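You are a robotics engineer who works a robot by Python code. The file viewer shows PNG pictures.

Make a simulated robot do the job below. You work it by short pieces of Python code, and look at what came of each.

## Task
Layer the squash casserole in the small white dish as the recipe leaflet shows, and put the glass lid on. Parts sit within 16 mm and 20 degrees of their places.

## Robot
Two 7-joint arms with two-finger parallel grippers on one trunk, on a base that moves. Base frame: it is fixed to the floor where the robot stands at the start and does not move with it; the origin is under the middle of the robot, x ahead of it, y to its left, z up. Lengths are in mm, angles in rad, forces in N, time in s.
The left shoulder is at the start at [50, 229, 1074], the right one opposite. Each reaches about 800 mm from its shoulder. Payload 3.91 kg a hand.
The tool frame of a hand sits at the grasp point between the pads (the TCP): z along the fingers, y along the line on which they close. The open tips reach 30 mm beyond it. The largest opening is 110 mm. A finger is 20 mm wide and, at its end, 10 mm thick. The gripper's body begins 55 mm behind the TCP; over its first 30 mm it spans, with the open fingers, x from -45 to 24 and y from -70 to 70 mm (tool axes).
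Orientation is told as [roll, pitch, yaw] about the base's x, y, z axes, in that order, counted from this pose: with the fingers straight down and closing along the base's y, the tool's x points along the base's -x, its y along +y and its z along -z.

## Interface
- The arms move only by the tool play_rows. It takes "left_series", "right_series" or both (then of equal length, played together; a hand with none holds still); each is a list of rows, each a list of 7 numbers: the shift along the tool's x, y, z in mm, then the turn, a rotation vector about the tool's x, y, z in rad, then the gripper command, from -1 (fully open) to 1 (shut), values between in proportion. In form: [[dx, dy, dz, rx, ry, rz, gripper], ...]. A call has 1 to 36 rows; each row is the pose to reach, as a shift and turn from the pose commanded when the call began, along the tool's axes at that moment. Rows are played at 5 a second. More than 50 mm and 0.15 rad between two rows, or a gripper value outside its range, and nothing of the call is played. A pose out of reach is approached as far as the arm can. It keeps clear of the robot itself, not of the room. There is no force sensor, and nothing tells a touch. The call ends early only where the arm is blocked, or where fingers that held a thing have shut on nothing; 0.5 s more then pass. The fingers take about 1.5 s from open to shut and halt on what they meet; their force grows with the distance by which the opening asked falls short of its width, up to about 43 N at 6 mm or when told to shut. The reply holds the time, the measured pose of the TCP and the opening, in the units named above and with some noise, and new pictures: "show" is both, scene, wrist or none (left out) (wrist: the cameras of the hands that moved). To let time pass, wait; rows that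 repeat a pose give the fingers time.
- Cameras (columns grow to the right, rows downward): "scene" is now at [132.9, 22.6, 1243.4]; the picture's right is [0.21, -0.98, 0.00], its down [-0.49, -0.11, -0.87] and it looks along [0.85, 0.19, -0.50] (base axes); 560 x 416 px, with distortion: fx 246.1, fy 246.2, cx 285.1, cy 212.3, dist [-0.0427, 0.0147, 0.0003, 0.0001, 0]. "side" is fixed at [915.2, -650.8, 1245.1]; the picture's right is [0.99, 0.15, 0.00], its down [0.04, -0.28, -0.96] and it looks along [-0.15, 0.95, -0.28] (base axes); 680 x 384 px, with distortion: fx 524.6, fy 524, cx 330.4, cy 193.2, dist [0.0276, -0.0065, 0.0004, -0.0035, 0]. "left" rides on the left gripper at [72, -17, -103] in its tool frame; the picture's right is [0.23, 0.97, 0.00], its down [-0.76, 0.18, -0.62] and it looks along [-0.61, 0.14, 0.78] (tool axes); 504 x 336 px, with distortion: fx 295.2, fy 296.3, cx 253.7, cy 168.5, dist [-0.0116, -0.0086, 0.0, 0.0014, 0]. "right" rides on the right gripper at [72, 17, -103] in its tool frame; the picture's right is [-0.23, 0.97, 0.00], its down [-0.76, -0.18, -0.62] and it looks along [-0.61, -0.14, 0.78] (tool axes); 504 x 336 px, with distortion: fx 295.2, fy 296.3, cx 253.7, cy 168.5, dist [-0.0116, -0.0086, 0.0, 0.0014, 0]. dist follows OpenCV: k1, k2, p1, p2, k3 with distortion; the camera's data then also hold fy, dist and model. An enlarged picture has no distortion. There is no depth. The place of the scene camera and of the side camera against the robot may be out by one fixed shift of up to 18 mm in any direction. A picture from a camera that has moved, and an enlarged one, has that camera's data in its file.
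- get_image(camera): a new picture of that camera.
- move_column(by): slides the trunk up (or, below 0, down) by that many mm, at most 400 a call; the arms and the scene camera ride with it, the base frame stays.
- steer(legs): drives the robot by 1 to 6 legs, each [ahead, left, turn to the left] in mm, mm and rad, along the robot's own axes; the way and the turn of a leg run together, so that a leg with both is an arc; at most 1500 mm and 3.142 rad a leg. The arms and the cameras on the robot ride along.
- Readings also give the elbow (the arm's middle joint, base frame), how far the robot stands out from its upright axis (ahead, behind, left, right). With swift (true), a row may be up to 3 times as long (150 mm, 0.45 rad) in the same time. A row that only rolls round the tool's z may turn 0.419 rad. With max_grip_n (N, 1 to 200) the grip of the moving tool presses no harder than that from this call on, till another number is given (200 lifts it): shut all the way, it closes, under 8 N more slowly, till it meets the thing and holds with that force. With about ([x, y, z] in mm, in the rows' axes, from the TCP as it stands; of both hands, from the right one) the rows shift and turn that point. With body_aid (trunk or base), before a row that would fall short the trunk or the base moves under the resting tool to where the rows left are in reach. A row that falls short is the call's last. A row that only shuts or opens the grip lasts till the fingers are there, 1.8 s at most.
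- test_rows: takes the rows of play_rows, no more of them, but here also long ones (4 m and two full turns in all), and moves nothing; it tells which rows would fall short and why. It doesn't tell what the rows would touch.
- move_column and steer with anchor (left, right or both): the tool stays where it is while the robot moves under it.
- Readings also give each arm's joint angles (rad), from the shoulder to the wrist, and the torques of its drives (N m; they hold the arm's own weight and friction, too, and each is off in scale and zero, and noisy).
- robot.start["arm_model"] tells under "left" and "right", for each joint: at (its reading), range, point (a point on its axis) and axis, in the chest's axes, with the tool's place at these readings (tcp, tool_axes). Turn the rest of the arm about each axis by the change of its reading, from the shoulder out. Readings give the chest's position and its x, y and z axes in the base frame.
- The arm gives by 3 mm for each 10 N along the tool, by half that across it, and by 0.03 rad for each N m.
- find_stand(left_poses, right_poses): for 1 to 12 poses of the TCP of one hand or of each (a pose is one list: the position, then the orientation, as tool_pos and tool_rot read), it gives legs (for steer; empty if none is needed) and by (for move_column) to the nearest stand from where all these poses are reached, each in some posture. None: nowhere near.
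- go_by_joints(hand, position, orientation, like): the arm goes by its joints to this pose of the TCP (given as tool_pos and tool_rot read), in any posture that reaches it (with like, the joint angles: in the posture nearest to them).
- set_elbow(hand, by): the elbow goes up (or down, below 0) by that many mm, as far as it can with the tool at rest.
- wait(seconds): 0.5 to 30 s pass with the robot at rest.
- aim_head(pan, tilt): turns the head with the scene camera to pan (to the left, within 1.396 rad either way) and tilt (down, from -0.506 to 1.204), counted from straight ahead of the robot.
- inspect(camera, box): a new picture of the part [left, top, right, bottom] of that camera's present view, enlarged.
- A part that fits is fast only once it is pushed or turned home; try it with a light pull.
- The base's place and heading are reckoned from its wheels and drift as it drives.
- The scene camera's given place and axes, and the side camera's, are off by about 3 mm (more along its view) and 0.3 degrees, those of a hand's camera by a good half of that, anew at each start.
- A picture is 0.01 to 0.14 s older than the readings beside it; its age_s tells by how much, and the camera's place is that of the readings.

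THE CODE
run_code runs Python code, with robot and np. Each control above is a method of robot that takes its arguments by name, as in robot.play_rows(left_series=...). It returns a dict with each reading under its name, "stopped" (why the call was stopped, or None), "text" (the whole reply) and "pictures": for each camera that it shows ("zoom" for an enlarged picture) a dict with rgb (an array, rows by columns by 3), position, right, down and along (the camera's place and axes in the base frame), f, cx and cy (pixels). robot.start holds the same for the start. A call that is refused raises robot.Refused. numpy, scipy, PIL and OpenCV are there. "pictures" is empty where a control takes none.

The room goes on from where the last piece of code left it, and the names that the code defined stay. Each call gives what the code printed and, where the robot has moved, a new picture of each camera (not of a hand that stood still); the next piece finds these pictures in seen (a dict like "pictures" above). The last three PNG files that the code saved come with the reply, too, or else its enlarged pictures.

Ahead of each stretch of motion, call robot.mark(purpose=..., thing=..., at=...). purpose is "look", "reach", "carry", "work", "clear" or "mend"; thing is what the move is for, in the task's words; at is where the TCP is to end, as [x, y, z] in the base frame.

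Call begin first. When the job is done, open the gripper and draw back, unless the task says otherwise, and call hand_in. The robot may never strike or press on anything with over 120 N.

Request:
begin()

```text
The code runs in /workdir/runs/start0.
t: 0.0
left_tool_pos: [260.4, 124.2, 1230.9]
left_tool_rot: [0.0, 0.0, -0.001]
left_grip_width: 110.1
left_joint angles: [-0.304, 2.56, 1.264, 1.763, -0.476, 1.822, -1.984]
left_joint torques: [5.19, 1.16, 2.68, -4.73, 0.04, -0.07, -0.03]
left_elbow: [136.5, 384.2, 1327.9]
right_tool_pos: [336.3, -105.1, 1073.2]
right_tool_rot: [0.002, 0.001, 0.0]
right_grip_width: 110.1
right_joint angles: [1.738, 0.541, -1.093, 1.993, -1.176, 2.011, -1.564]
right_joint torques: [11.51, -0.34, 4.48, -1.24, 0.12, -0.15, 0.04]
right_elbow: [322.1, -371.4, 1128.5]
trunk travel left (down, up): [-294.0, 209.0]
robot x, y, heading: [1.7, 0.2, 0.002]
stands out: [392.0, 295.0, 450.0, 441.0]
chest position: [-1.4, -0.1, 1073.9]
chest axes: [[1.0, 0.0, 0.0], [0.0, 1.0, 0.0], [0.0, 0.0, 1.0]]
head pan, tilt: [0.215, 0.522]
at 0 s; pictures: scene, right, left, side
```

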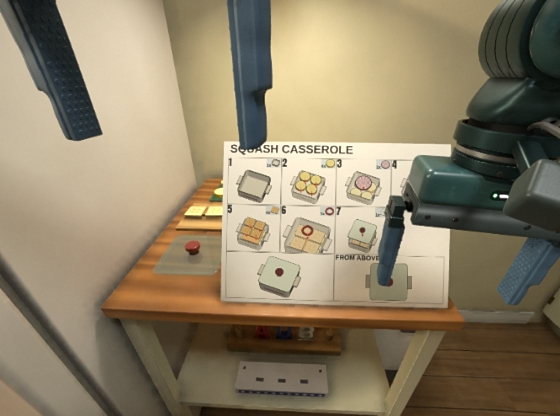

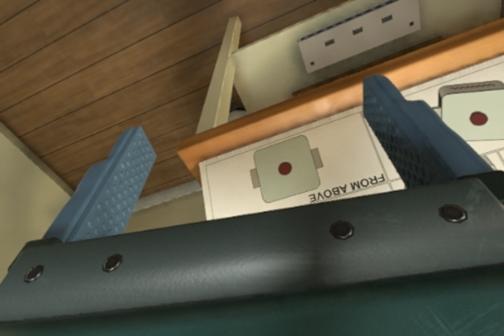

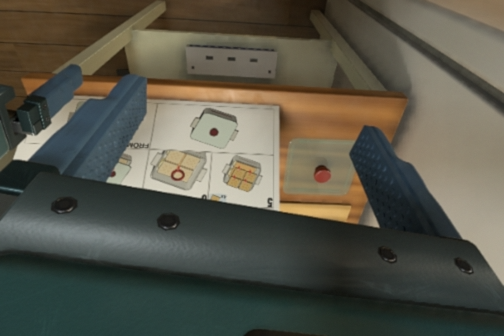

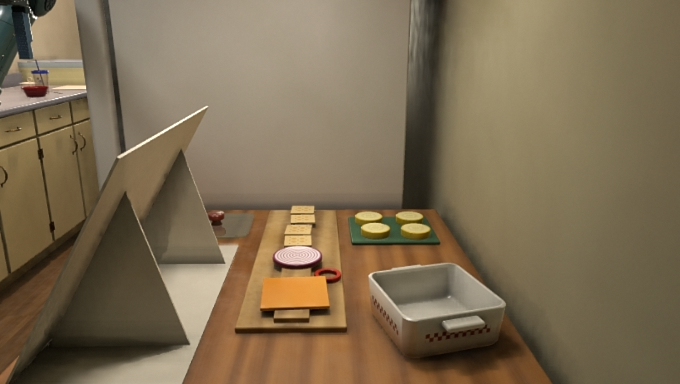

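```python
from PIL import Image
import cv2, json
print(robot.start.keys())
print(robot.start["arm_model"])
def sv(r,name,key='zoom'):
    p=r['pictures'][key]; Image.fromarray(p['rgb']).save(name); return p
r=robot.inspect(camera='scene',box=[215,135,455,310])
p=sv(r,'a.png'); print(p['rgb'].shape, {k:v for k,v in p.items() if k!='rgb'})
r=robot.inspect(camera='scene',box=[222,150,342,260]); sv(r,'b.png')
r=robot.inspect(camera='side',box=[190,190,520,376]); sv(r,'c.png')
```

```text
dict_keys(['stopped', 'text', 't', 'left_tool_pos', 'left_tool_rot', 'left_grip_width', 'left_joint angles', 'left_joint torques', 'left_elbow', 'right_tool_pos', 'right_tool_rot', 'right_grip_width', 'right_joint angles', 'right_joint torques', 'right_elbow', 'trunk travel left (down, up)', 'robot x, y, heading', 'stands out', 'chest position', 'chest axes', 'head pan, tilt', 'pictures', 'arm_model'])
{'left': {'at': [-0.30439, 2.56005, 1.26397, 1.76348, -0.4763, 1.82195, -1.98409], 'range': [[-1.15192, 2.96706], [-0.40143, 2.56563], [-2.56563, 2.56563], [0.03491, 2.51327], [-2.86234, 2.86234], [-2.00713, 2.00713], [-3.00197, 3.00197]], 'point': [[50.0, 164.6, 0.0], [50.0, 229.0, 0.0], [73.3, 280.1, 74.1], [136.5, 383.4, 255.3], [180.5, 306.0, 296.4], [259.9, 125.0, 347.2], [259.9, 125.0, 292.2]], 'axis': [[0.0, -1.0, 0.0], [0.954, 0.0, -0.2997], [-0.2504, -0.5494, -0.7972], [0.8597, 0.2524, -0.4441], [-0.389, 0.887, -0.2489], [0.9158, 0.4017, 0.0], [-0.0002, 0.0003, 1.0]], 'slides': [False, False, False, False, False, False, False], 'tcp': [259.9, 125.0, 157.2], 'tool_axes': [[-1.0, 0.0, -0.0002], [0.0, 1.0, -0.0003], [0.0002, -0.0003, -1.0]]}, 'right': {'at': [1.738, 0.54035, -1.09188, 1.99317, -1.17618, 2.00992, -1.56399], 'range': [[-1.15192, 2.96706], [-0.40143, 2.56563], [-2.56563, 2.56563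], [0.03491, 2.51327], [-2.86234, 2.86234], [-2.00713, 2.00713], [-3.00197, 3.00197]], 'point': [[50.0, -164.6, 0.0], [50.0, -229.0, 0.0], [128.6, -276.8, 13.3], [319.6, -373.3, 54.8], [337.5, -289.5, 102.6], [336.3, -104.9, 189.4], [336.3, -104.9, 134.4]], 'axis': [[0.0, -1.0, 0.0], [0.1664, 0.0, -0.9861], [0.8455, -0.5145, 0.1427], [-0.3815, -0.3952, 0.8356], [-0.0059, 0.905, 0.4253], [-1.0, -0.0067, 0.0004], [-0.0004, 0.0002, -1.0]], 'slides': [False, False, False, False, False, False, False], 'tcp': [336.2, -104.9, -0.6], 'tool_axes': [[-1.0, 0.0002, 0.0004], [0.0002, 1.0, 0.0002], [-0.0004, 0.0002, -1.0]]}}
(414, 560, 3) {'position': array([ 132.9,   22.6, 1243.4]), 'right': array([ 0.2138, -0.9769,  0.    ]), 'down': array([-0.4874, -0.1067, -0.8666]), 'along': array([ 0.8466,  0.1853, -0.499 ]), 'f': 563.8, 'cx': 162.1, 'cy': 182.9, 'age_s': 0.044}
at 0 s; pictures: a.png, b.png, c.png
```

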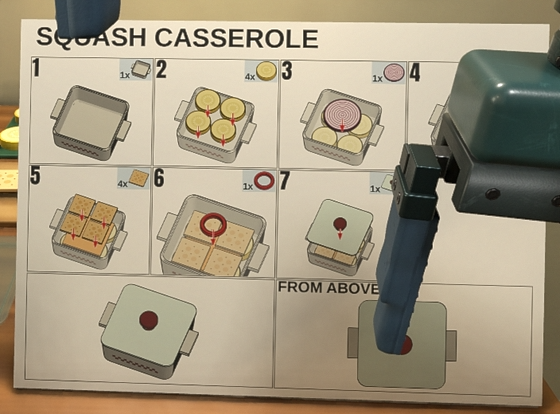

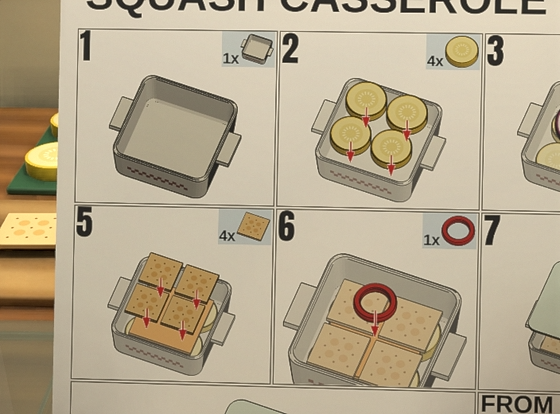

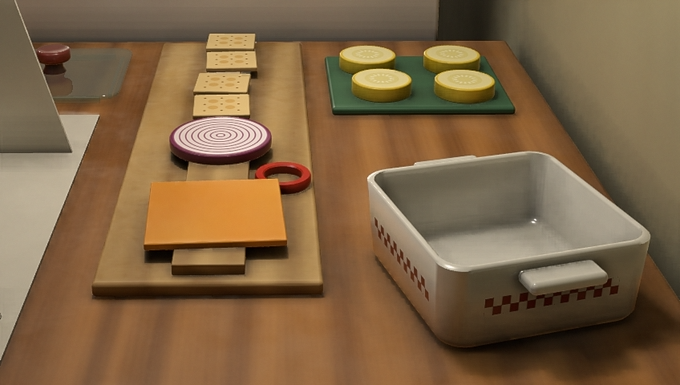

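```python
def ray(p,u,v):
    f=p['f']; fy=p.get('fy',f)
    if 'dist' in p and p['dist'] is not None:
        K=np.array([[f,0,p['cx']],[0,fy,p['cy']],[0,0,1.]])
        x,y=cv2.undistortPoints(np.array([[[u,v]]],float),K,np.array(p['dist'],float))[0,0]
    else:
        x=(u-p['cx'])/f; y=(v-p['cy'])/fy
    d=np.array(p['right'])*x+np.array(p['down'])*y+np.array(p['along'])
    return np.array(p['position'],float), d/np.linalg.norm(d)
def onz(p,u,v,z):
    o,d=ray(p,u,v); return o+d*(z-o[2])/d[2]
def proj(p,P):
    P=np.atleast_2d(np.array(P,float))-np.array(p['position'])
    c=np.stack([P@np.array(p['right']),P@np.array(p['down']),P@np.array(p['along'])],1)
    f=p['f']; fy=p.get('fy',f)
    K=np.array([[f,0,p['cx']],[0,fy,p['cy']],[0,0,1.]])
    d=np.array(p['dist'],float) if 'dist' in p and p['dist'] is not None else np.zeros(5)
    return cv2.projectPoints(c,np.zeros(3),np.zeros(3),K,d)[0][:,0]
def tri(*obs):
    A=np.zeros((3,3)); b=np.zeros(3); rs=[]
    for p,u,v in obs:
        o,d=ray(p,u,v); M=np.eye(3)-np.outer(d,d); A+=M; b+=M@o; rs.append((o,d))
    X=np.linalg.solve(A,b)
    return X.round(1),[round(float(np.linalg.norm(np.cross(X-o,d))),1) for o,d in rs]
S0=robot.start['pictures']
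for k,p in S0.items(): print(k,{a:b for a,b in p.items() if a!='rgb'})
sc,sd,lf,rt=S0['scene'],S0['side'],S0['left'],S0['right']
print('knob',tri((sc,192.5,245),(sd,215.5,213.5),(lf,323,176)))
print('leaflet TL',tri((sc,223.5,141.5),(sd,207,106.5)))
print('leaflet TR',tri((sc,451,145),(sd,118,157)))
print('table FL',tri((sc,101,309),(lf,408,97)))
print('table FR',tri((sc,464,322),(lf,22,79),(rt,178,151)))
r=robot.inspect(camera='scene',box=[330,152,410,212]); sv(r,'a.png')
r=robot.inspect(camera='scene',box=[274,152,340,204]); sv(r,'b.png')
r=robot.inspect(camera='scene',box=[140,170,240,285]); sv(r,'c.png')
```

```text
scene {'position': array([ 132.9,   22.6, 1243.4]), 'right': array([ 0.2138, -0.9769,  0.    ]), 'down': array([-0.4874, -0.1067, -0.8666]), 'along': array([ 0.8466,  0.1853, -0.499 ]), 'f': 246.1, 'cx': 285.1, 'cy': 212.3, 'fy': 246.2, 'dist': array([-0.0427,  0.0147,  0.0003,  0.0001,  0.    ]), 'model': 'radial', 'age_s': 0.044}
right {'position': array([ 263.3,  -87.9, 1176.7]), 'right': array([2.266e-01, 9.740e-01, 4.000e-04]), 'down': array([ 0.7626, -0.1776,  0.622 ]), 'along': array([ 0.6059, -0.1406, -0.783 ]), 'f': 295.2, 'cx': 253.7, 'cy': 168.5, 'fy': 296.3, 'dist': array([-0.0116, -0.0086,  0.    ,  0.0014,  0.    ]), 'model': 'radial', 'age_s': 0.021}
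left {'position': array([ 187.8,  107.2, 1335.9]), 'right': array([-0.2266,  0.9739, -0.0013]), 'down': array([0.7612, 0.1779, 0.6237]), 'along': array([ 0.6077,  0.1403, -0.7817]), 'f': 295.2, 'cx': 253.7, 'cy': 168.5, 'fy': 296.3, 'dist': array([-0.0116, -0.0086,  0.    ,  0.0014,  0.    ]), 'model': 'radial', 'age_s': 0.041}
side {'position': array([ 915.2, -650.8, 1245.1]), 'right': array([0.9879, 0.1549, 0.    ]), 'down': array([ 0.0438, -0.2793, -0.9592]), 'along': array([-0.1486,  0.9476, -0.2827]), 'f': 524.6, 'cx': 330.4, 'cy': 193.2, 'fy': 524.0, 'dist': array([ 0.0276, -0.0065,  0.0004, -0.0035,  0.    ]), 'model': 'radial', 'age_s': 0.036}
knob (array([521.6, 323.7, 898.4]), [2.9, 2.6, 5.3])
leaflet TL (array([ 557.9,  233. , 1130.3]), [0.2, 0.2])
leaflet TR (array([ 627.8, -177. , 1131.1]), [0.5, 0.5])
table FL (array([335.8, 398. , 887.5]), [2.0, 2.0])
table FR (array([ 453. , -224.4,  872.9]), [4.8, 1.8, 5.6])
at 0 s; pictures: a.png, b.png, c.png
```

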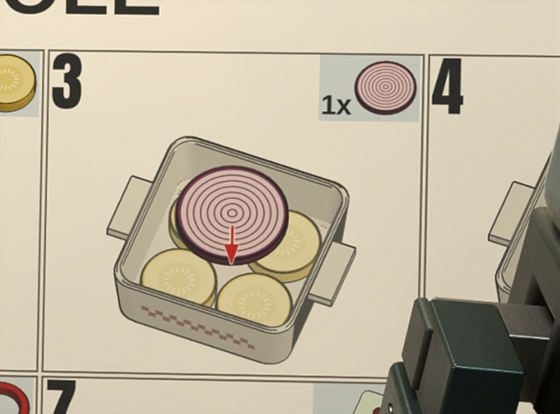

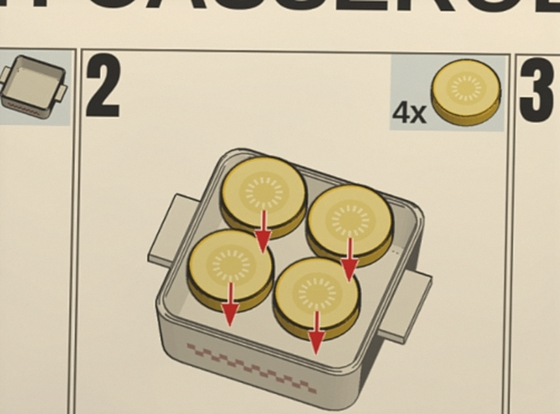

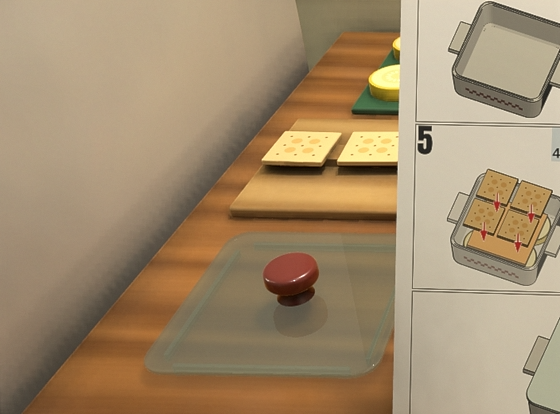

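```python
Z={}
def zoom(cam,box,name):
    r=robot.inspect(camera=cam,box=box); p=r['pictures']['zoom']; Image.fromarray(p['rgb']).save(name+'.png'); Z[name]=p; return p
zoom('side',[355,255,520,365],'dish')
zoom('side',[335,195,455,262],'squash')
zoom('side',[240,195,370,275],'crk')
for n,(u,v) in dict(boardFL=(236,331),boardFR=(347,331),matFL=(351,245),matFR=(440,244),tabBL=(433,209),tabBR=(552,383),leafb=(238,245),leafb2=(181,383)).items():
    print(n,onz(sd,u,v,875).round(0))
```

```text
boardFL [698. -64. 875.]
boardFR [842. -42. 875.]
matFL [812. 257. 875.]
matFR [976. 288. 875.]
tabBL [970. 501. 875.]
tabBR [1082. -113.  875.]
leafb [604. 225. 875.]
leafb2 [ 673. -177.  875.]
at 0 s; pictures: dish.png, squash.png, crk.png
```

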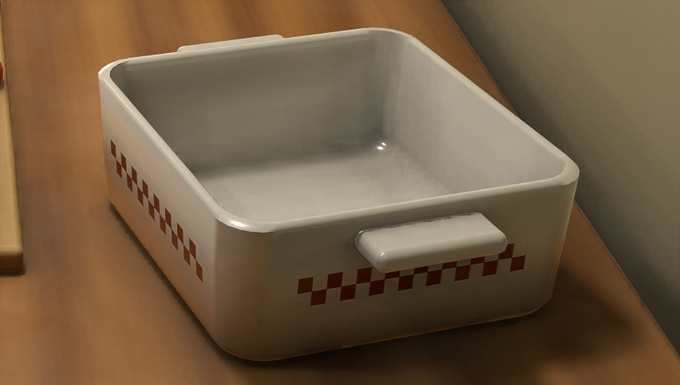

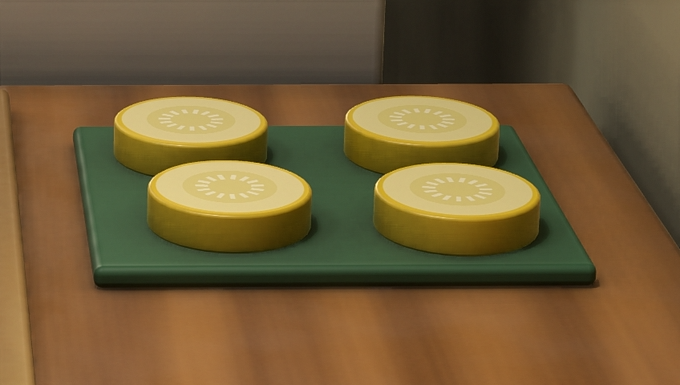

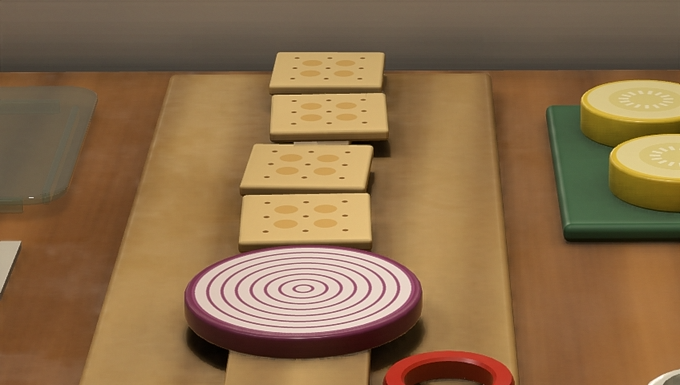

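```python
p1=zoom('scene',[165,170,235,240],'sc_left')
pi=np.pi
for name,P in dict(dish=[960,-15,905],sq1=[850,300,905],sq2=[910,400,905],crk=[700,380,915],lid=[522,324,915]).items():
    for hand in ('left','right'):
        for yaw in (0.17,1.74):
            try:
                r=robot.find_stand(**{hand+'_poses':[P+[0,0,yaw]]})
                print(name,hand,yaw,r['text'].replace('\n',' | ')[:300])
            except Exception as e: print(name,hand,e)
```

```text
dish left 0.17 legs: [[525.0, -600.0, 0.0], [0.0, 0.0, -0.262]] | by: 0.0
dish left 1.74 legs: [[525.0, -600.0, 0.0], [0.0, 0.0, -0.262]] | by: 0.0
dish right 0.17 legs: [[525.0, -600.0, 0.0], [0.0, 0.0, 1.571]] | by: 0.0
dish right 1.74 legs: [[525.0, -600.0, 0.0], [0.0, 0.0, 1.571]] | by: 0.0
sq1 left 0.17 legs: [[75.0, 75.0, 0.0], [0.0, 0.0, -1.047]] | by: 0.0
sq1 left 1.74 legs: [[75.0, 75.0, 0.0], [0.0, 0.0, -1.047]] | by: 0.0
sq1 right 0.17 legs: [[75.0, 75.0, 0.0], [0.0, 0.0, 1.571]] | by: 0.0
sq1 right 1.74 legs: [[75.0, 75.0, 0.0], [0.0, 0.0, 1.571]] | by: 0.0
sq2 left 0.17 legs: None | by: None
sq2 left 1.74 legs: None | by: None
sq2 right 0.17 legs: None | by: None
sq2 right 1.74 legs: None | by: None
crk left 0.17 legs: [[75.0, 75.0, 0.0], [0.0, 0.0, -0.524]] | by: 0.0
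crk left 1.74 legs: [[75.0, 75.0, 0.0], [0.0, 0.0, -0.524]] | by: 0.0
crk right 0.17 legs: [[75.0, 75.0, 0.0], [0.0, 0.0, 1.571]] | by: 0.0
crk right 1.74 legs: [[75.0, 75.0, 0.0], [0.0, 0.0, 1.571]] | by: 0.0
lid left 0.17 legs: [] | by: 0.0
lid left 1.74 legs: [] | by: 0.0
lid right 0.17 legs: [[0.0, 0.0, 1.047]] | by: 0.0
lid right 1.74 legs: [[0.0, 0.0, 1.047]] | by: 0.0
at 0 s; pictures: scene, side, sc_left.png
```

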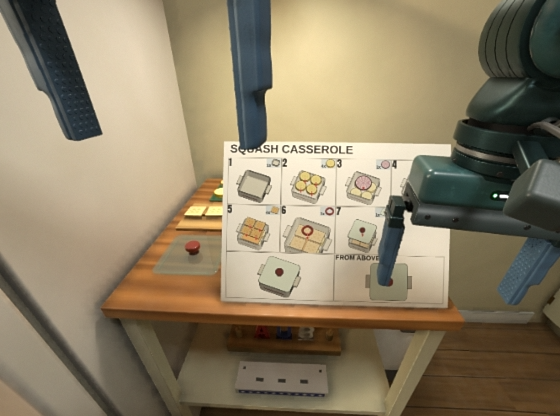

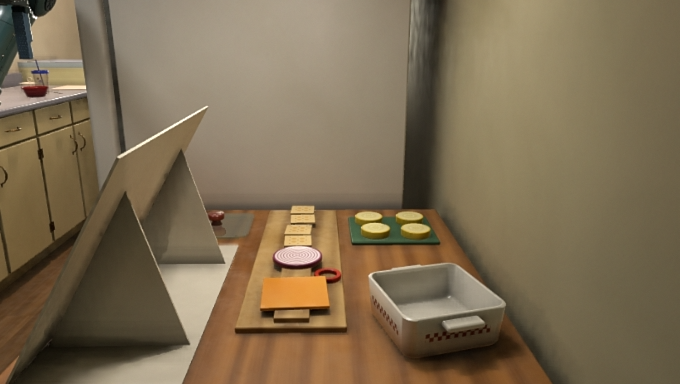

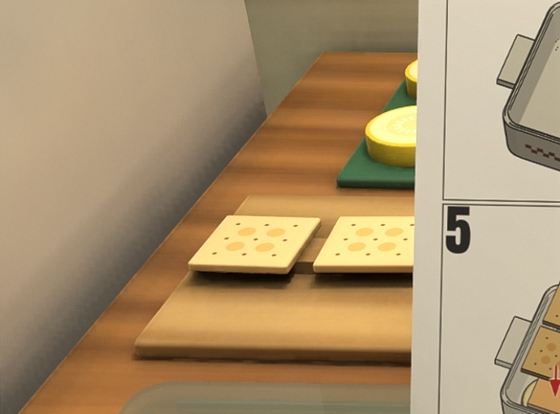

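```python
A=Z['sc_left']; C=Z['crk']; Q=Z['squash']; D=Z['dish']
print('crk4 front-left',tri((A,188,264),(C,277,52)))
print('crk4 back-left',tri((A,227,215),(C,384,53)))
print('crk4 front-right',tri((A,289,268),(C,270,88)))
print('crk4 back-right',tri((A,321,218),(C,384,88)))
print('crk3 front-left',tri((A,313,264),(C,272,95)))
print('crk3 back-left',tri((A,340,216),(C,386,93)))
print('board front-left',tri((A,135,346),(C,171,75)))
print('board back-left',tri((A,247,195),(C,490,74)))
print('mat front-left',tri((A,336,179),(Q,75,127)))
print('table back-left',tri((A,323,52),(Q,569,84)))
```

```text
crk4 front-left (array([659.1, 432.7, 888.9]), [0.3, 0.3])
crk4 back-left (array([708. , 440.9, 888.6]), [0.7, 0.7])
crk4 front-right (array([667.2, 383.7, 888.1]), [0.3, 0.3])
crk4 back-right (array([716.9, 393. , 887.9]), [0.5, 0.5])
crk3 front-left (array([670.9, 372.6, 889.2]), [0.7, 0.7])
crk3 back-left (array([719.5, 383.6, 888.8]), [0.5, 0.5])
board front-left (array([608.4, 431.4, 875. ]), [0.2, 0.2])
board back-left (array([754.7, 459.7, 874.4]), [0.4, 0.4])
mat front-left (array([786.3, 423.2, 872.7]), [0.2, 0.2])
table back-left (array([977.1, 533.3, 864.1]), [0.2, 0.2])
at 0 s; pictures: none, as the robot has not moved
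```

```python
E=zoom('side',[230,235,370,335],'cheese')
L=zoom('side',[190,195,270,245],'lid')
T=865.5
print('mat',[onz(Q,u,v,T).round(0) for u,v in [(95,286),(596,285)]],[onz(Q,u,v,872).round(0) for u,v in [(95,270),(596,268),(75,127),(510,125)]])
for c,l,r_,b in [((191,119),(114,120),(267,120),None),((422,118),(344,119),(500,119),None),((230,186),(148,187),(312,187),(230,251)),((457,189),(375,190),(540,190),(457,255))]:
    for z in (886,888):
        print('sq',onz(Q,*c,z).round(1),np.linalg.norm(onz(Q,*l,z)-onz(Q,*r_,z)).round(1), None if b is None else onz(Q,*b,872).round(1))
print('dish bottom',[onz(D,u,v,T).round(0) for u,v in [(110,203),(215,340),(270,360),(530,314)]])
for z in (920,925,930):
    print('dish rim',z,[onz(D,u,v,z).round(0)[:2] for u,v in [(101,77),(213,212),(272,231),(553,187),(577,163),(412,38),(370,28),(125,58)]])
```

```text
mat [array([811., 281., 866.]), array([978., 308., 866.])] [array([811., 279., 872.]), array([978., 307., 872.]), array([786., 425., 872.]), array([951., 453., 872.])]
sq [832.5 400.1 886. ] 57.1 None
sq [833.  394.3 888. ] 56.8 None
sq [917.8 414.6 886. ] 58.3 None
sq [917.7 408.7 888. ] 57.9 None
sq [852.2 329.8 886. ] 57.4 [854.5 303.5 872. ]
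sq [852.6 324.4 888. ] 57.0 [854.5 303.5 872. ]
sq [930.7 339.1 886. ] 57.5 [931.4 311.7 872. ]
sq [930.7 333.6 888. ] 57.2 [931.4 311.7 872. ]
dish bottom [array([870.,  28., 866.]), array([915., -65., 866.]), array([934., -74., 866.]), array([1029.,  -30.,  866.])]
dish rim 920 [array([864.,  32.]), array([912., -70.]), array([932., -80.]), array([1032.,  -34.]), array([1043.,  -14.]), array([992.,  90.]), array([975.,  98.]), array([873.,  51.])]
dish rim 925 [array([865.,  21.]), array([912., -79.]), array([932., -89.]), array([1030.,  -43.]), array([1041.,  -24.]), array([991.,  79.]), array([974.,  86.]), array([873.,  40.])]
dish rim 930 [array([866.,  11.]), array([912., -88.]), array([932., -98.]), array([1028.,  -53.]), array([1039.,  -33.]), array([989.,  67.]), array([973.,  75.]), array([874.,  30.])]
at 0 s; pictures: cheese.png, lid.png
```

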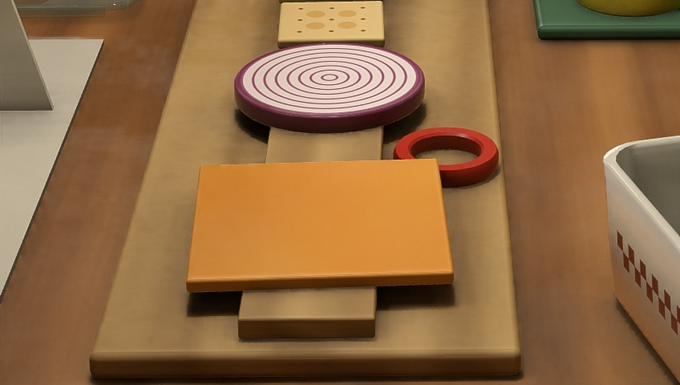

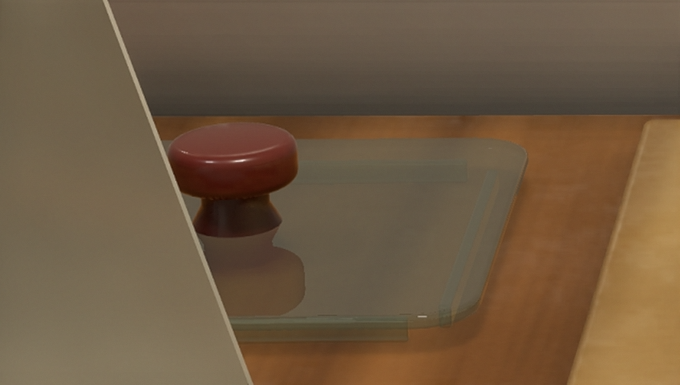

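```python
print('table FL',onz(sc,101,309,T).round(0),'FR',onz(sc,464,322,T).round(0))
print('shelf FL',tri((sc,178,400),(lf,339,40)),'shelf FR?',tri((lf,131,30),(rt,238,47)))
print('leg FR foot',onz(lf,160,5,0).round(0),onz(rt,234,18,0).round(0),'leg FL foot',onz(lf,316,12,0).round(0))
zoom('scene',[276,200,340,256],'p6')
zoom('scene',[222,200,286,256],'p5')
robot.mark(purpose='look',thing='floor beside the table',at=[336,-105,1073])
r=robot.aim_head(pan=-1.0,tilt=1.0)
H1=r['pictures']['scene']; print(r['text'])
```

```text
table FL [350. 420. 866.] FR [ 464. -227.  866.]
shelf FL (array([369. , 383.6, 469.6]), [10.4, 10.4]) shelf FR? (array([ 447.9, -163.9,  509.4]), [4.5, 4.5])
leg FR foot [ 492. -213.    0.] [ 479. -212.    0.] leg FL foot [375. 410.   0.]
t: 1.8
left_tool_pos: [260.4, 124.2, 1230.9]
left_tool_rot: [0.0, 0.0, -0.001]
left_grip_width: 110.1
left_joint angles: [-0.304, 2.56, 1.264, 1.763, -0.476, 1.822, -1.984]
left_joint torques: [5.18, 1.32, 2.38, -5.01, 0.07, -0.09, -0.01]
left_elbow: [136.5, 384.2, 1327.9]
right_tool_pos: [336.3, -105.1, 1073.2]
right_tool_rot: [0.002, 0.001, 0.0]
right_grip_width: 110.1
right_joint angles: [1.738, 0.541, -1.093, 1.993, -1.176, 2.011, -1.564]
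right_joint torques: [11.5, -0.37, 4.38, -1.23, 0.1, -0.14, 0.04]
right_elbow: [322.1, -371.4, 1128.5]
trunk travel left (down, up): [-294.0, 209.0]
robot x, y, heading: [1.7, 0.2, 0.002]
stands out: [392.0, 295.0, 450.0, 441.0]
chest position: [-1.4, -0.1, 1073.9]
chest axes: [[1.0, 0.0, 0.0], [0.0, 1.0, 0.0], [0.0, 0.0, 1.0]]
head pan, tilt: [-0.998, 1.002]
at 2 s; pictures: scene, side, p6.png, p5.png
```

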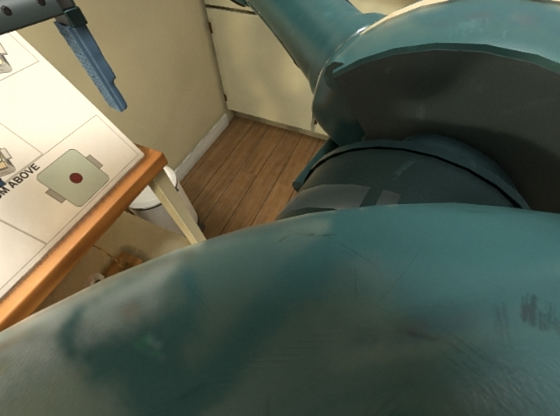

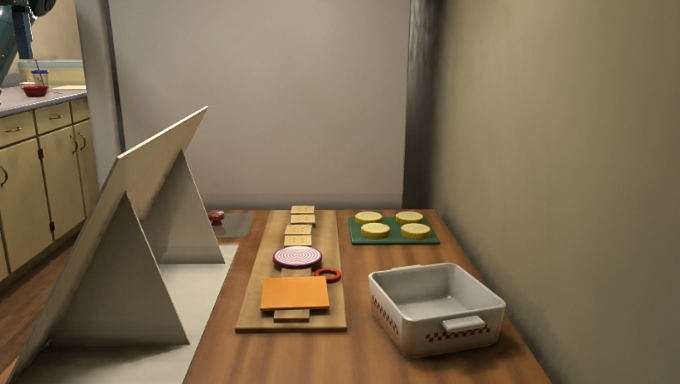

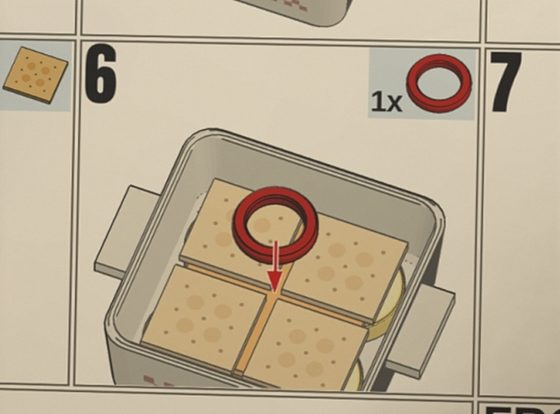

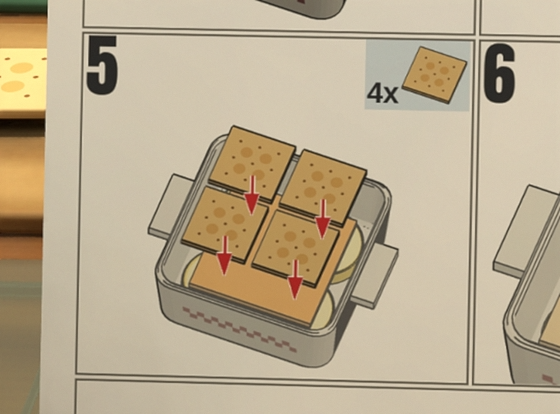

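```python
print({a:b for a,b in H1.items() if a!='rgb'})
th=np.radians(9.85); O=np.array([464,-227.]); ea=np.array([np.cos(th),np.sin(th)]); eb=np.array([-np.sin(th),np.cos(th)])
def ab(P): d=np.array(P[:2])-O; return np.array([d@ea,d@eb]).round(0)
def xy(a,b): return O+a*ea+b*eb
for n,(u,v) in dict(corner=(232,117),cab=(325,142),wall=(180,182)).items():
    P=onz(H1,u,v,0); print(n,P.round(0),ab(P))
zoom('scene',[90,130,250,280],'bin')
zoom('right',[180,0,330,160],'bin2')
zoom('left',[60,0,260,110],'bin3')
for n,P in dict(sqa=(832,400),sqb=(918,415),sqc=(852,330),sqd=(931,339),dish=(953,10),lid=(522,324),crk4=(688,412),LTL=(558,233),LTR=(628,-177),BL=(977,533),rob=(0,0)).items(): print(n,ab(P))
```

```text
{'position': array([  72.2,  -66.7, 1198.1]), 'right': array([-0.8409, -0.5413,  0.    ]), 'down': array([-0.4558,  0.7081, -0.5394]), 'along': array([ 0.2919, -0.4535, -0.8421]), 'f': 246.1, 'cx': 285.1, 'cy': 212.3, 'fy': 246.2, 'dist': array([-0.0427,  0.0147,  0.0003,  0.0001,  0.    ]), 'model': 'radial', 'age_s': 0.02}
corner [ 1311. -1228.     0.] [  663. -1131.]
cab [  570. -1365.     0.] [  -90. -1139.]
wall [1170. -543.    0.] [ 642. -432.]
sqa [470. 555.]
sqb [557. 555.]
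sqc [478. 482.]
sqd [557. 478.]
dish [522. 150.]
lid [151. 533.]
crk4 [330. 591.]
LTL [171. 437.]
LTR [170.  21.]
BL [635. 661.]
rob [-418.  303.]
at 2 s; pictures: bin.png, bin2.png, bin3.png
```

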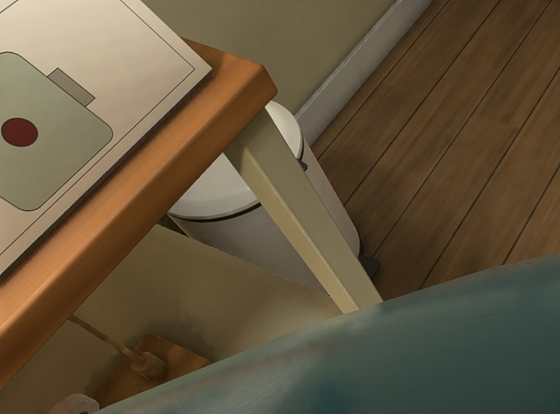

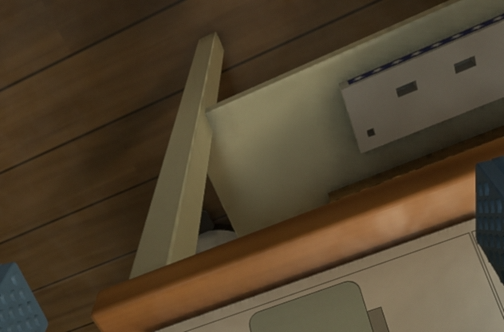

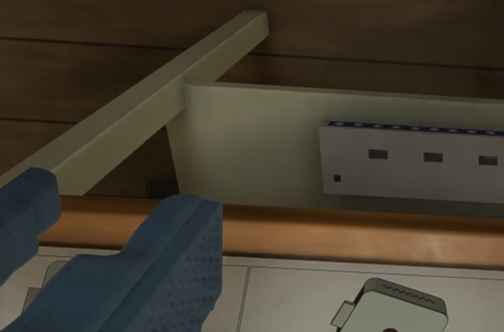

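```python
B=Z['bin']
for n,(u,v,z) in dict(botR=(360,250,0),pedal=(378,264,15),pedal2=(370,277,15),topR=(303,150,300),topF=(220,218,300),topL=(170,213,300),topR4=(303,150,400),topF4=(220,218,400),topL4=(170,213,400)).items():
    P=onz(B,u,v,z); print(n,P.round(0),ab(P))
print('pedal',ab(onz(Z['bin3'],147,182,15)),ab(onz(Z['bin3'],178,182,15)))
print('shelf corner',tri((Z['bin2'],207,110),(Z['bin3'],187,85)))
for name,P in dict(dish=[953,10,880],sqa=[832,400,900],sqb=[918,415,900],sqc=[852,330,900],sqd=[931,339,900],ch=[765,30,900]).items():
    for hand in ('left','right'):
        for rot in ([0,0,0.17],[0,-0.35,0.17],[0,-0.35,1.5]):
            r=robot.find_stand(**{hand+'_poses':[P+rot]})
            print(name,hand,rot,r['text'].replace('\n',' | ')[:300], ab(r['legs'][0]) if r['legs'] else '')
```

```text
botR [ 874. -395.    0.] [ 376. -236.]
pedal [ 810. -386.   15.] [ 313. -216.]
pedal2 [ 803. -355.   15.] [ 312. -184.]
topR [ 899. -408.  300.] [ 398. -253.]
topF [ 907. -234.  300.] [435. -83.]
topL [ 984. -197.  300.] [517. -59.]
topR4 [ 807. -370.  400.] [ 313. -200.]
topF4 [ 814. -216.  400.] [347. -49.]
topL4 [ 882. -182.  400.] [420. -27.]
pedal [ 300. -219.] [ 297. -163.]
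shelf corner (array([ 484.2, -192.1,  404.1]), [2.0, 2.0])
dish left [0, 0, 0.17] legs: [[525.0, -600.0, 0.0], [0.0, 0.0, -0.262]] | by: 0.0 [  -4. -378.]
dish left [0, -0.35, 0.17] legs: [[525.0, -600.0, 0.0]] | by: 0.0 [  -4. -378.]
dish left [0, -0.35, 1.5] legs: [[525.0, -600.0, 0.0]] | by: 0.0 [  -4. -378.]
dish right [0, 0, 0.17] legs: None | by: None 
dish right [0, -0.35, 0.17] legs: [[150.0, -150.0, 0.0], [0.0, 0.0, 1.571]] | by: 0.0 [-296.  130.]
dish right [0, -0.35, 1.5] legs: [[150.0, -150.0, 0.0], [0.0, 0.0, 1.571]] | by: 0.0 [-296.  130.]
sqa left [0, 0, 0.17] legs: None | by: None 
sqa left [0, -0.35, 0.17] legs: [[75.0, 75.0, 0.0], [0.0, 0.0, -1.047]] | by: 0.0 [-332.  364.]
sqa left [0, -0.35, 1.5] legs: [[75.0, 75.0, 0.0], [0.0, 0.0, -1.047]] | by: 0.0 [-332.  364.]
sqa right [0, 0, 0.17] legs: None | by: None 
sqa right [0, -0.35, 0.17] legs: [[75.0, 75.0, 0.0], [0.0, 0.0, 1.571]] | by: 0.0 [-332.  364.]
sqa right [0, -0.35, 1.5] legs: [[75.0, 75.0, 0.0], [0.0, 0.0, 1.571]] | by: 0.0 [-332.  364.]
sqb left [0, 0, 0.17] legs: None | by: None 
sqb left [0, -0.35, 0.17] legs: None | by: None 
sqb left [0, -0.35, 1.5] legs: None | by: None 
sqb right [0, 0, 0.17] legs: None | by: None 
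sqb right [0, -0.35, 0.17] legs: None | by: None 
sqb right [0, -0.35, 1.5] legs: None | by: None 
sqc left [0, 0, 0.17] legs: None | by: None 
sqc left [0, -0.35, 0.17] legs: [[75.0, 75.0, 0.0], [0.0, 0.0, -1.047]] | by: 0.0 [-332.  364.]
sqc left [0, -0.35, 1.5] legs: [[75.0, 75.0, 0.0], [0.0, 0.0, -1.047]] | by: 0.0 [-332.  364.]
sqc right [0, 0, 0.17] legs: None | by: None 
sqc right [0, -0.35, 0.17] legs: [[75.0, 75.0, 0.0], [0.0, 0.0, 1.571]] | by: 0.0 [-332.  364.]
sqc right [0, -0.35, 1.5] legs: [[75.0, 75.0, 0.0], [0.0, 0.0, 1.571]] | by: 0.0 [-332.  364.]
sqd left [0, 0, 0.17] legs: None | by: None 
sqd left [0, -0.35, 0.17] legs: None | by: None 
sqd left [0, -0.35, 1.5] legs: None | by: None 
sqd right [0, 0, 0.17] legs: None | by: None 
sqd right [0, -0.35, 0.17] legs: None | by: None 
sqd right [0, -0.35, 1.5] legs: None | by: None 
ch left [0, 0, 0.17] legs: [[150.0, -150.0, 0.0], [0.0, 0.0, -0.524]] | by: 0.0 [-296.  130.]
ch left [0, -0.35, 0.17] legs: [[75.0, -75.0, 0.0], [0.0, 0.0, -0.524]] | by: 0.0 [-357.  216.]
ch left [0, -0.35, 1.5] legs: [[150.0, -150.0, 0.0], [0.0, 0.0, -0.524]] | by: 0.0 [-296.  130.]
ch right [0, 0, 0.17] legs: [[75.0, 0.0, 0.0], [0.0, 0.0, 1.047]] | by: 0.0 [-344.  290.]
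ch right [0, -0.35, 0.17] legs: [[75.0, 75.0, 0.0], [0.0, 0.0, 0.524]] | by: 0.0 [-332.  364.]
ch right [0, -0.35, 1.5] legs: [[75.0, 0.0, 0.0], [0.0, 0.0, 1.047]] | by: 0.0 [-344.  290.]
at 2 s; pictures: scene, side
```

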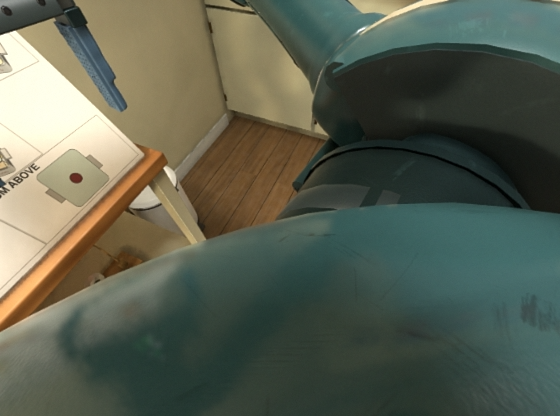

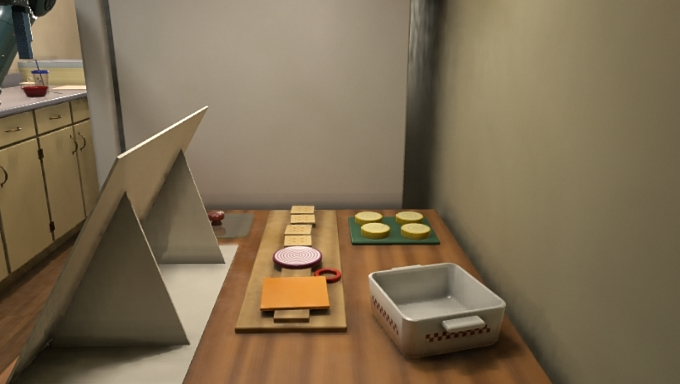

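```python
for n,(u,v,z) in dict(cab1=(0,293,0),cab2=(70,240,0)).items():
    P=onz(sd,u,v,z); print(n,P.round(0),ab(P))
robot.mark(purpose='look',thing='room between base and table',at=[336,-105,1073])
r=robot.aim_head(pan=0.35,tilt=0.95)
H2=r['pictures']['scene']; print({a:b for a,b in H2.items() if a!='rgb'})
zoom('side',[0,0,170,300],'room')
```

```text
cab1 [-1109.  1501.     0.] [-1254.  1971.]
cab2 [-1218.  2219.     0.] [-1238.  2698.]
{'position': array([ 107.3,   28.5, 1202.2]), 'right': array([ 0.3433, -0.9392,  0.    ]), 'down': array([-0.7642, -0.2793, -0.5814]), 'along': array([ 0.5461,  0.1996, -0.8136]), 'f': 246.1, 'cx': 285.1, 'cy': 212.3, 'fy': 246.2, 'dist': array([-0.0427,  0.0147,  0.0003,  0.0001,  0.    ]), 'model': 'radial', 'age_s': 0.052}
at 4 s; pictures: scene, side, room.png
```

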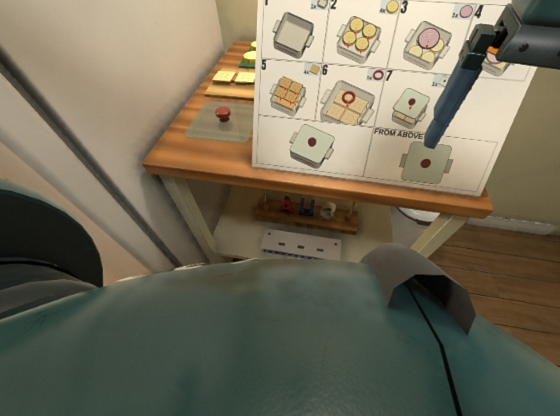

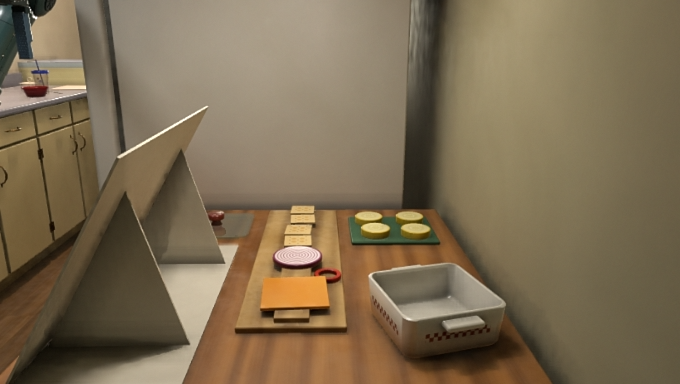

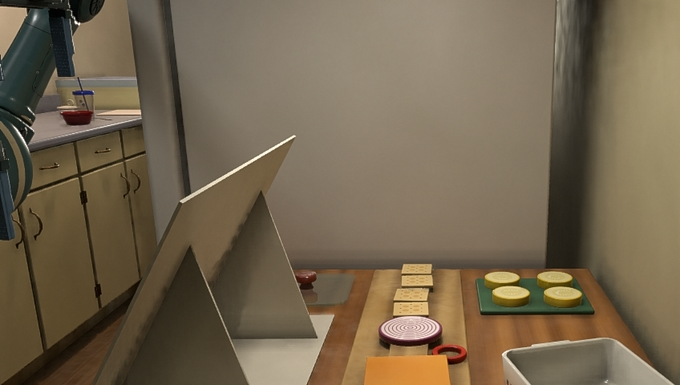

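```python
from scipy.spatial.transform import Rotation as Rot, Slerp
AM=robot.start['arm_model']
R0=np.diag([-1.,1,-1])
def rpy2R(r): return Rot.from_euler('xyz',r).as_matrix()@R0
def R2rpy(R): return Rot.from_matrix(R@R0.T).as_euler('xyz')
def rod(ax,t):
    K=np.array([[0,-ax[2],ax[1]],[ax[2],0,-ax[0]],[-ax[1],ax[0],0]]); return np.eye(3)+np.sin(t)*K+(1-np.cos(t))*K@K
def fk(hand,q):
    m=AM[hand]; R=np.eye(3); t=np.zeros(3); pts=[]; axs=[]
    for i in range(7):
        p=np.array(m['point'][i]); a=np.array(m['axis'][i]); a=a/np.linalg.norm(a)
        pts.append(R@p+t); axs.append(R@a)
        Ri=rod(a,q[i]-m['at'][i]); t=R@(p-Ri@p)+t; R=R@Ri
    return R@np.array(m['tcp'])+t, R@np.array(m['tool_axes']).T, np.array(pts), np.array(axs)
for q4 in (0.035,0.1,0.2,0.3,0.4,0.5,0.6,0.7,0.8,1.0):
    q=list(AM['left']['at']); q[3]=q4; _,_,P,_=fk('left',q); d=P[5]-P[1]; n=np.linalg.norm(d)
    print(q4,n.round(1),'elbow off',np.linalg.norm(np.cross(P[3]-P[1],d/n)).round(0))
print(fk('left',[0]*7)[2].round(1),fk('left',[0]*7)[3].round(2))
def vline(*obs):
    A=np.zeros((2,2)); b=np.zeros(2)
    for p,u,v in obs:
        o,d=ray(p,u,v); d=d[:2]/np.linalg.norm(d[:2]); M=np.eye(2)-np.outer(d,d); A+=M; b+=M@o[:2]
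    return np.linalg.solve(A,b)
print('fridge front',ab(vline((sd,86,100),(H2,0,175))),ab(vline((sd,86,100),(H2,155,272))))
print('fridge gap',ab(vline((sd,116,100),(H2,0,112))))
zoom('scene',[0,0,300,170],'fing')
rows=[[0,0,0,0,0.15*i,0,-1] for i in range(1,6)]
print(robot.test_rows(right_series=rows))
```

```text
0.035 610.7 elbow off 15.0
0.1 611.3 elbow off 5.0
0.2 611.0 elbow off 11.0
0.3 609.2 elbow off 26.0
0.4 605.9 elbow off 41.0
0.5 601.0 elbow off 56.0
0.6 594.7 elbow off 71.0
0.7 586.8 elbow off 86.0
0.8 577.5 elbow off 100.0
1.0 554.6 elbow off 129.0
[[  50.   164.6    0. ]
 [  50.   229.     0. ]
 [  50.   229.   -93. ]
 [  70.   229.  -310. ]
 [  50.   228.9 -406. ]
 [  50.   228.9 -610.1]
 [  50.   228.9 -665.1]] [[ 0. -1.  0.]
 [ 1.  0.  0.]
 [ 0.  0.  1.]
 [-0. -1.  0.]
 [ 0.  0.  1.]
 [-0. -1.  0.]
 [ 0.  0.  1.]]
fridge front [-157.  717.] [-138.  673.]
fridge gap [-94. 724.]
{'stopped': None, 'text': 'every row is in reach', 'every row is in reach': '', 'pictures': {}}
at 4 s; pictures: scene, side, fing.png
```

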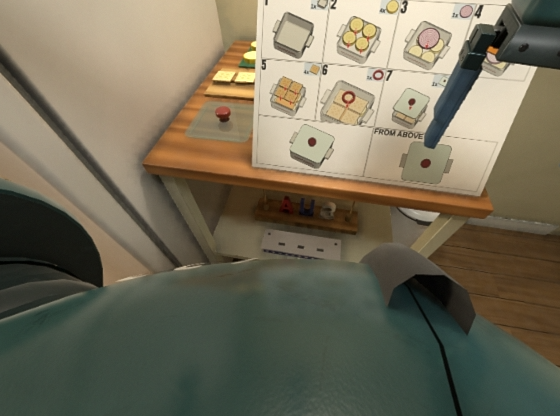

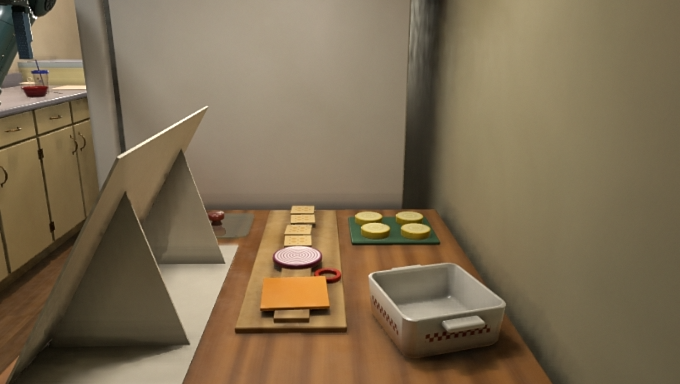

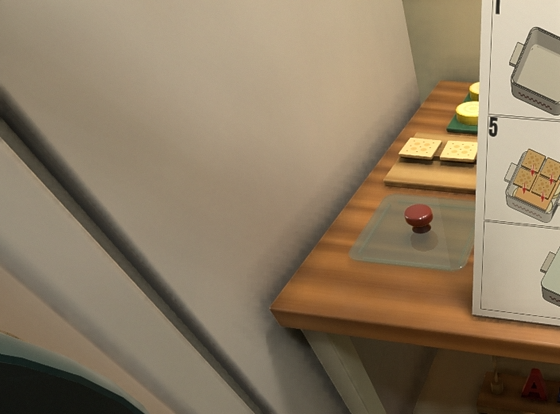

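```python
ST=dict(robot.start); ST.update({k:v for k,v in r.items() if k not in('pictures',)})
CMD={h:(np.array(robot.start[h+'_tool_pos'],float),rpy2R(robot.start[h+'_tool_rot'])) for h in ('left','right')}
def upd(r):
    ST.update({k:v for k,v in r.items() if k!='pictures'})
def mkrows(hand,poses):
    p0,Rr=CMD[hand]
    return [[float(x) for x in list(Rr.T@(p-p0))+list(Rot.from_matrix(Rr.T@R).as_rotvec())+[g]] for p,R,g in poses]
def seg(a,b,step=45,rstep=0.14,n=None):
    (p0,Ra,g0),(p1,Rb,g1)=a,b
    rv=Rot.from_matrix(Rb@Ra.T).as_rotvec()
    n=n or max(1,int(np.ceil(np.linalg.norm(p1-p0)/step)),int(np.ceil(np.linalg.norm(rv)/rstep)))
    return [(p0+(p1-p0)*s,Rot.from_rotvec(rv*s).as_matrix()@Ra,g0+(g1-g0)*s) for s in np.arange(1,n+1)/n]
tgt=(np.array([280,-230,1040.]),rpy2R([0,0.7,0]),-1)
rows=mkrows('right',seg(CMD['right']+(-1,),tgt))
print(robot.test_rows(right_series=rows)['text'])
robot.mark(purpose='look',thing='recipe leaflet step 4 and the base',at=[280,-230,1040])
r=robot.play_rows(right_series=rows,show='both'); upd(r); CMD['right']=tgt[:2]; print(r['text'])
RB=r['pictures']['right']
zoom('scene',[440,0,560,90],'p4')
```

```text
every row is in reach
t: 5.3
left_tool_pos: [260.5, 124.3, 1231.0]
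left_tool_rot: [0.0, 0.0, -0.001]
left_grip_width: 110.1
left_joint angles: [-0.304, 2.56, 1.264, 1.759, -0.476, 1.824, -1.984]
left_joint torques: [5.55, 1.62, 2.76, -4.77, 0.04, -0.11, 0.01]
left_elbow: [138.0, 381.5, 1326.9]
right_tool_pos: [280.0, -227.8, 1038.8]
right_tool_rot: [0.002, 0.7, 0.0]
right_grip_width: 110.1
right_joint angles: [1.95, 0.962, -1.658, 1.974, -0.63, 2.011, -1.93]
right_joint torques: [10.43, -2.44, 4.57, -0.78, 0.7, 0.18, 0.07]
right_elbow: [229.2, -475.1, 1142.9]
right joints allow a turn about the tool's z of: [5.411, -1.047]
trunk travel left (down, up): [-294.0, 209.0]
robot x, y, heading: [1.7, 0.2, 0.002]
stands out: [458.0, 295.0, 450.0, 535.0]
chest position: [-0.1, 0.0, 1074.3]
chest axes: [[1.0, 0.0, -0.0001], [0.0, 1.0, -0.0001], [0.0001, 0.0001, 1.0]]
head pan, tilt: [0.351, 0.949]
at 5 s; pictures: scene, right, side, p4.png
```

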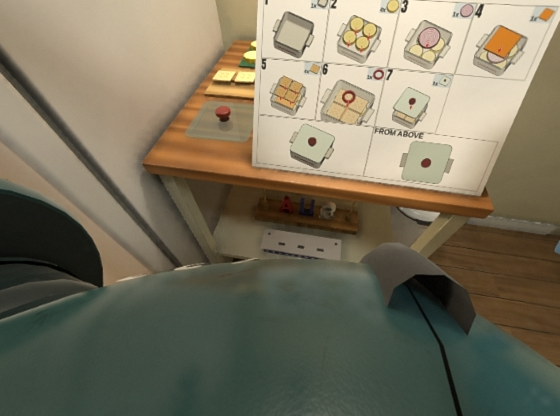

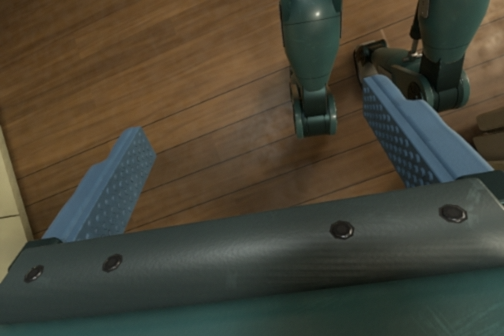

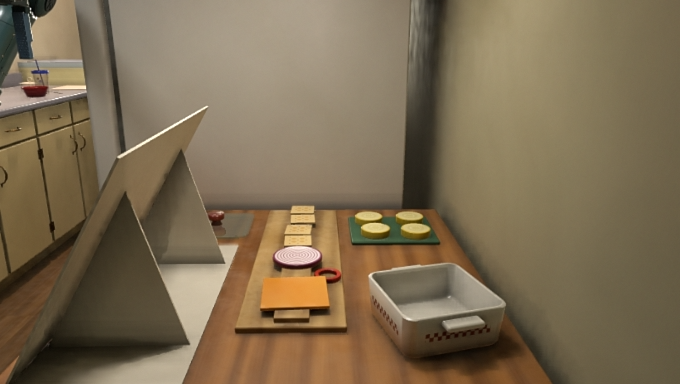

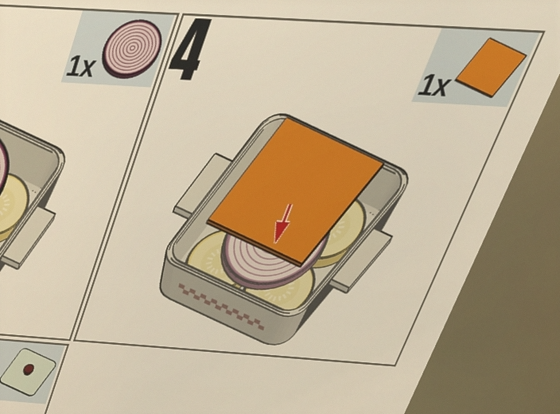

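```python
print({a:b for a,b in RB.items() if a!='rgb'})
for z in (300,400,500,600,700):
    print(z,[onz(RB,u,v,z).round(0)[:2] for u,v in [(316,122),(445,92),(295,125),(280,10),(342,5),(490,0)]])
print('foot',[onz(RB,u,v,20).round(0)[:2] for u,v in [(355,50),(385,42),(360,85),(292,75),(292,100)]])
print('cab',ab(onz(RB,0,110,0)),ab(onz(RB,32,230,0)))
zoom('right',[260,0,504,160],'legs')
# rectified leaflet
pz=zoom('scene',[245,0,560,205],'leaf')
BLc=onz(H2,251.5,166.5,869); BRc=onz(H2,482,197,869)
TL=np.array([557.9,233,1130.3]); TR=np.array([627.8,-177,1131.1]); print(BLc,BRc,ab(BLc),ab(BRc),np.linalg.norm(TL-BLc),np.linalg.norm(TR-BRc))
LW=np.linalg.norm(TR-TL); LH=np.linalg.norm(TL-BLc)
def rect(p,x0,y0,x1,y1,s=6):
    xs=np.arange(x0,x1,1/s)/LW; ys=np.arange(y0,y1,1/s)/LH
    X,Y=np.meshgrid(xs,ys); X=X[...,None]; Y=Y[...,None]
    P=(TL*(1-X)+TR*X)*(1-Y)+(BLc*(1-X)+BRc*X)*Y
    uv=proj(p,P.reshape(-1,3)).reshape(P.shape[0],P.shape[1],2).astype(np.float32)
    return cv2.remap(p['rgb'],uv[...,0],uv[...,1],cv2.INTER_CUBIC)
p3=zoom('scene',[385,0,485,80],'p3'); p2=zoom('scene',[315,0,405,72],'p2'); p7=zoom('scene',[370,60,460,135],'p7')
ims=[rect(p2,108,25,212,115,5),rect(p3,208,25,312,115,5),rect(Z['p4'],308,25,412,115,5)]
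ims2=[rect(Z['p5'],8,115,112,205,5),rect(Z['p6'],108,115,212,205,5),rect(p7,208,115,312,205,5)]
Image.fromarray(Z['legs']['rgb']).save('legs.png')
Image.fromarray(rect(pz,0,0,LW,LH,2)).save('leafr.png')
Image.fromarray(np.vstack([np.hstack(ims),np.hstack(ims2)])).save('panels.png')
```

```text
{'position': array([ 290.7, -211.5, 1166.3]), 'right': array([ 0.1756,  0.9738, -0.1447]), 'down': array([ 0.9837, -0.1794, -0.0133]), 'along': array([-0.0389, -0.14  , -0.9893]), 'f': 295.2, 'cx': 253.7, 'cy': 168.5, 'fy': 296.3, 'dist': array([-0.0116, -0.0086,  0.    ,  0.0014,  0.    ]), 'model': 'radial', 'age_s': 0.045}
300 [array([ 158., -132.]), array([146., 222.]), array([ 154., -192.]), array([-189., -174.]), array([-159.,    1.]), array([-76., 384.])]
400 [array([ 173., -141.]), array([163., 172.]), array([ 170., -194.]), array([-134., -178.]), array([-107.,  -23.]), array([-34., 316.])]
500 [array([ 188., -150.]), array([180., 122.]), array([ 186., -197.]), array([ -79., -183.]), array([-55., -48.]), array([  8., 247.])]
600 [array([ 204., -159.]), array([196.,  72.]), array([ 201., -199.]), array([ -23., -187.]), array([ -3., -72.]), array([ 51., 178.])]
700 [array([ 219., -169.]), array([213.,  22.]), array([ 217., -201.]), array([  32., -191.]), array([ 49., -97.]), array([ 93., 109.])]
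foot [array([-123.,   84.]), array([-127.,  195.]), array([11., 78.]), array([ -83., -162.]), array([  13., -180.])]
cab [ -912. -1143.] [ -332. -1161.]
[410.47395281 208.15919849 869.        ] [ 483.01684585 -207.85537295  869.        ] [ 22. 438.] [22. 16.] 301.0468315911825 301.0159892190312
at 5 s; pictures: legs.png, leafr.png, panels.png
```

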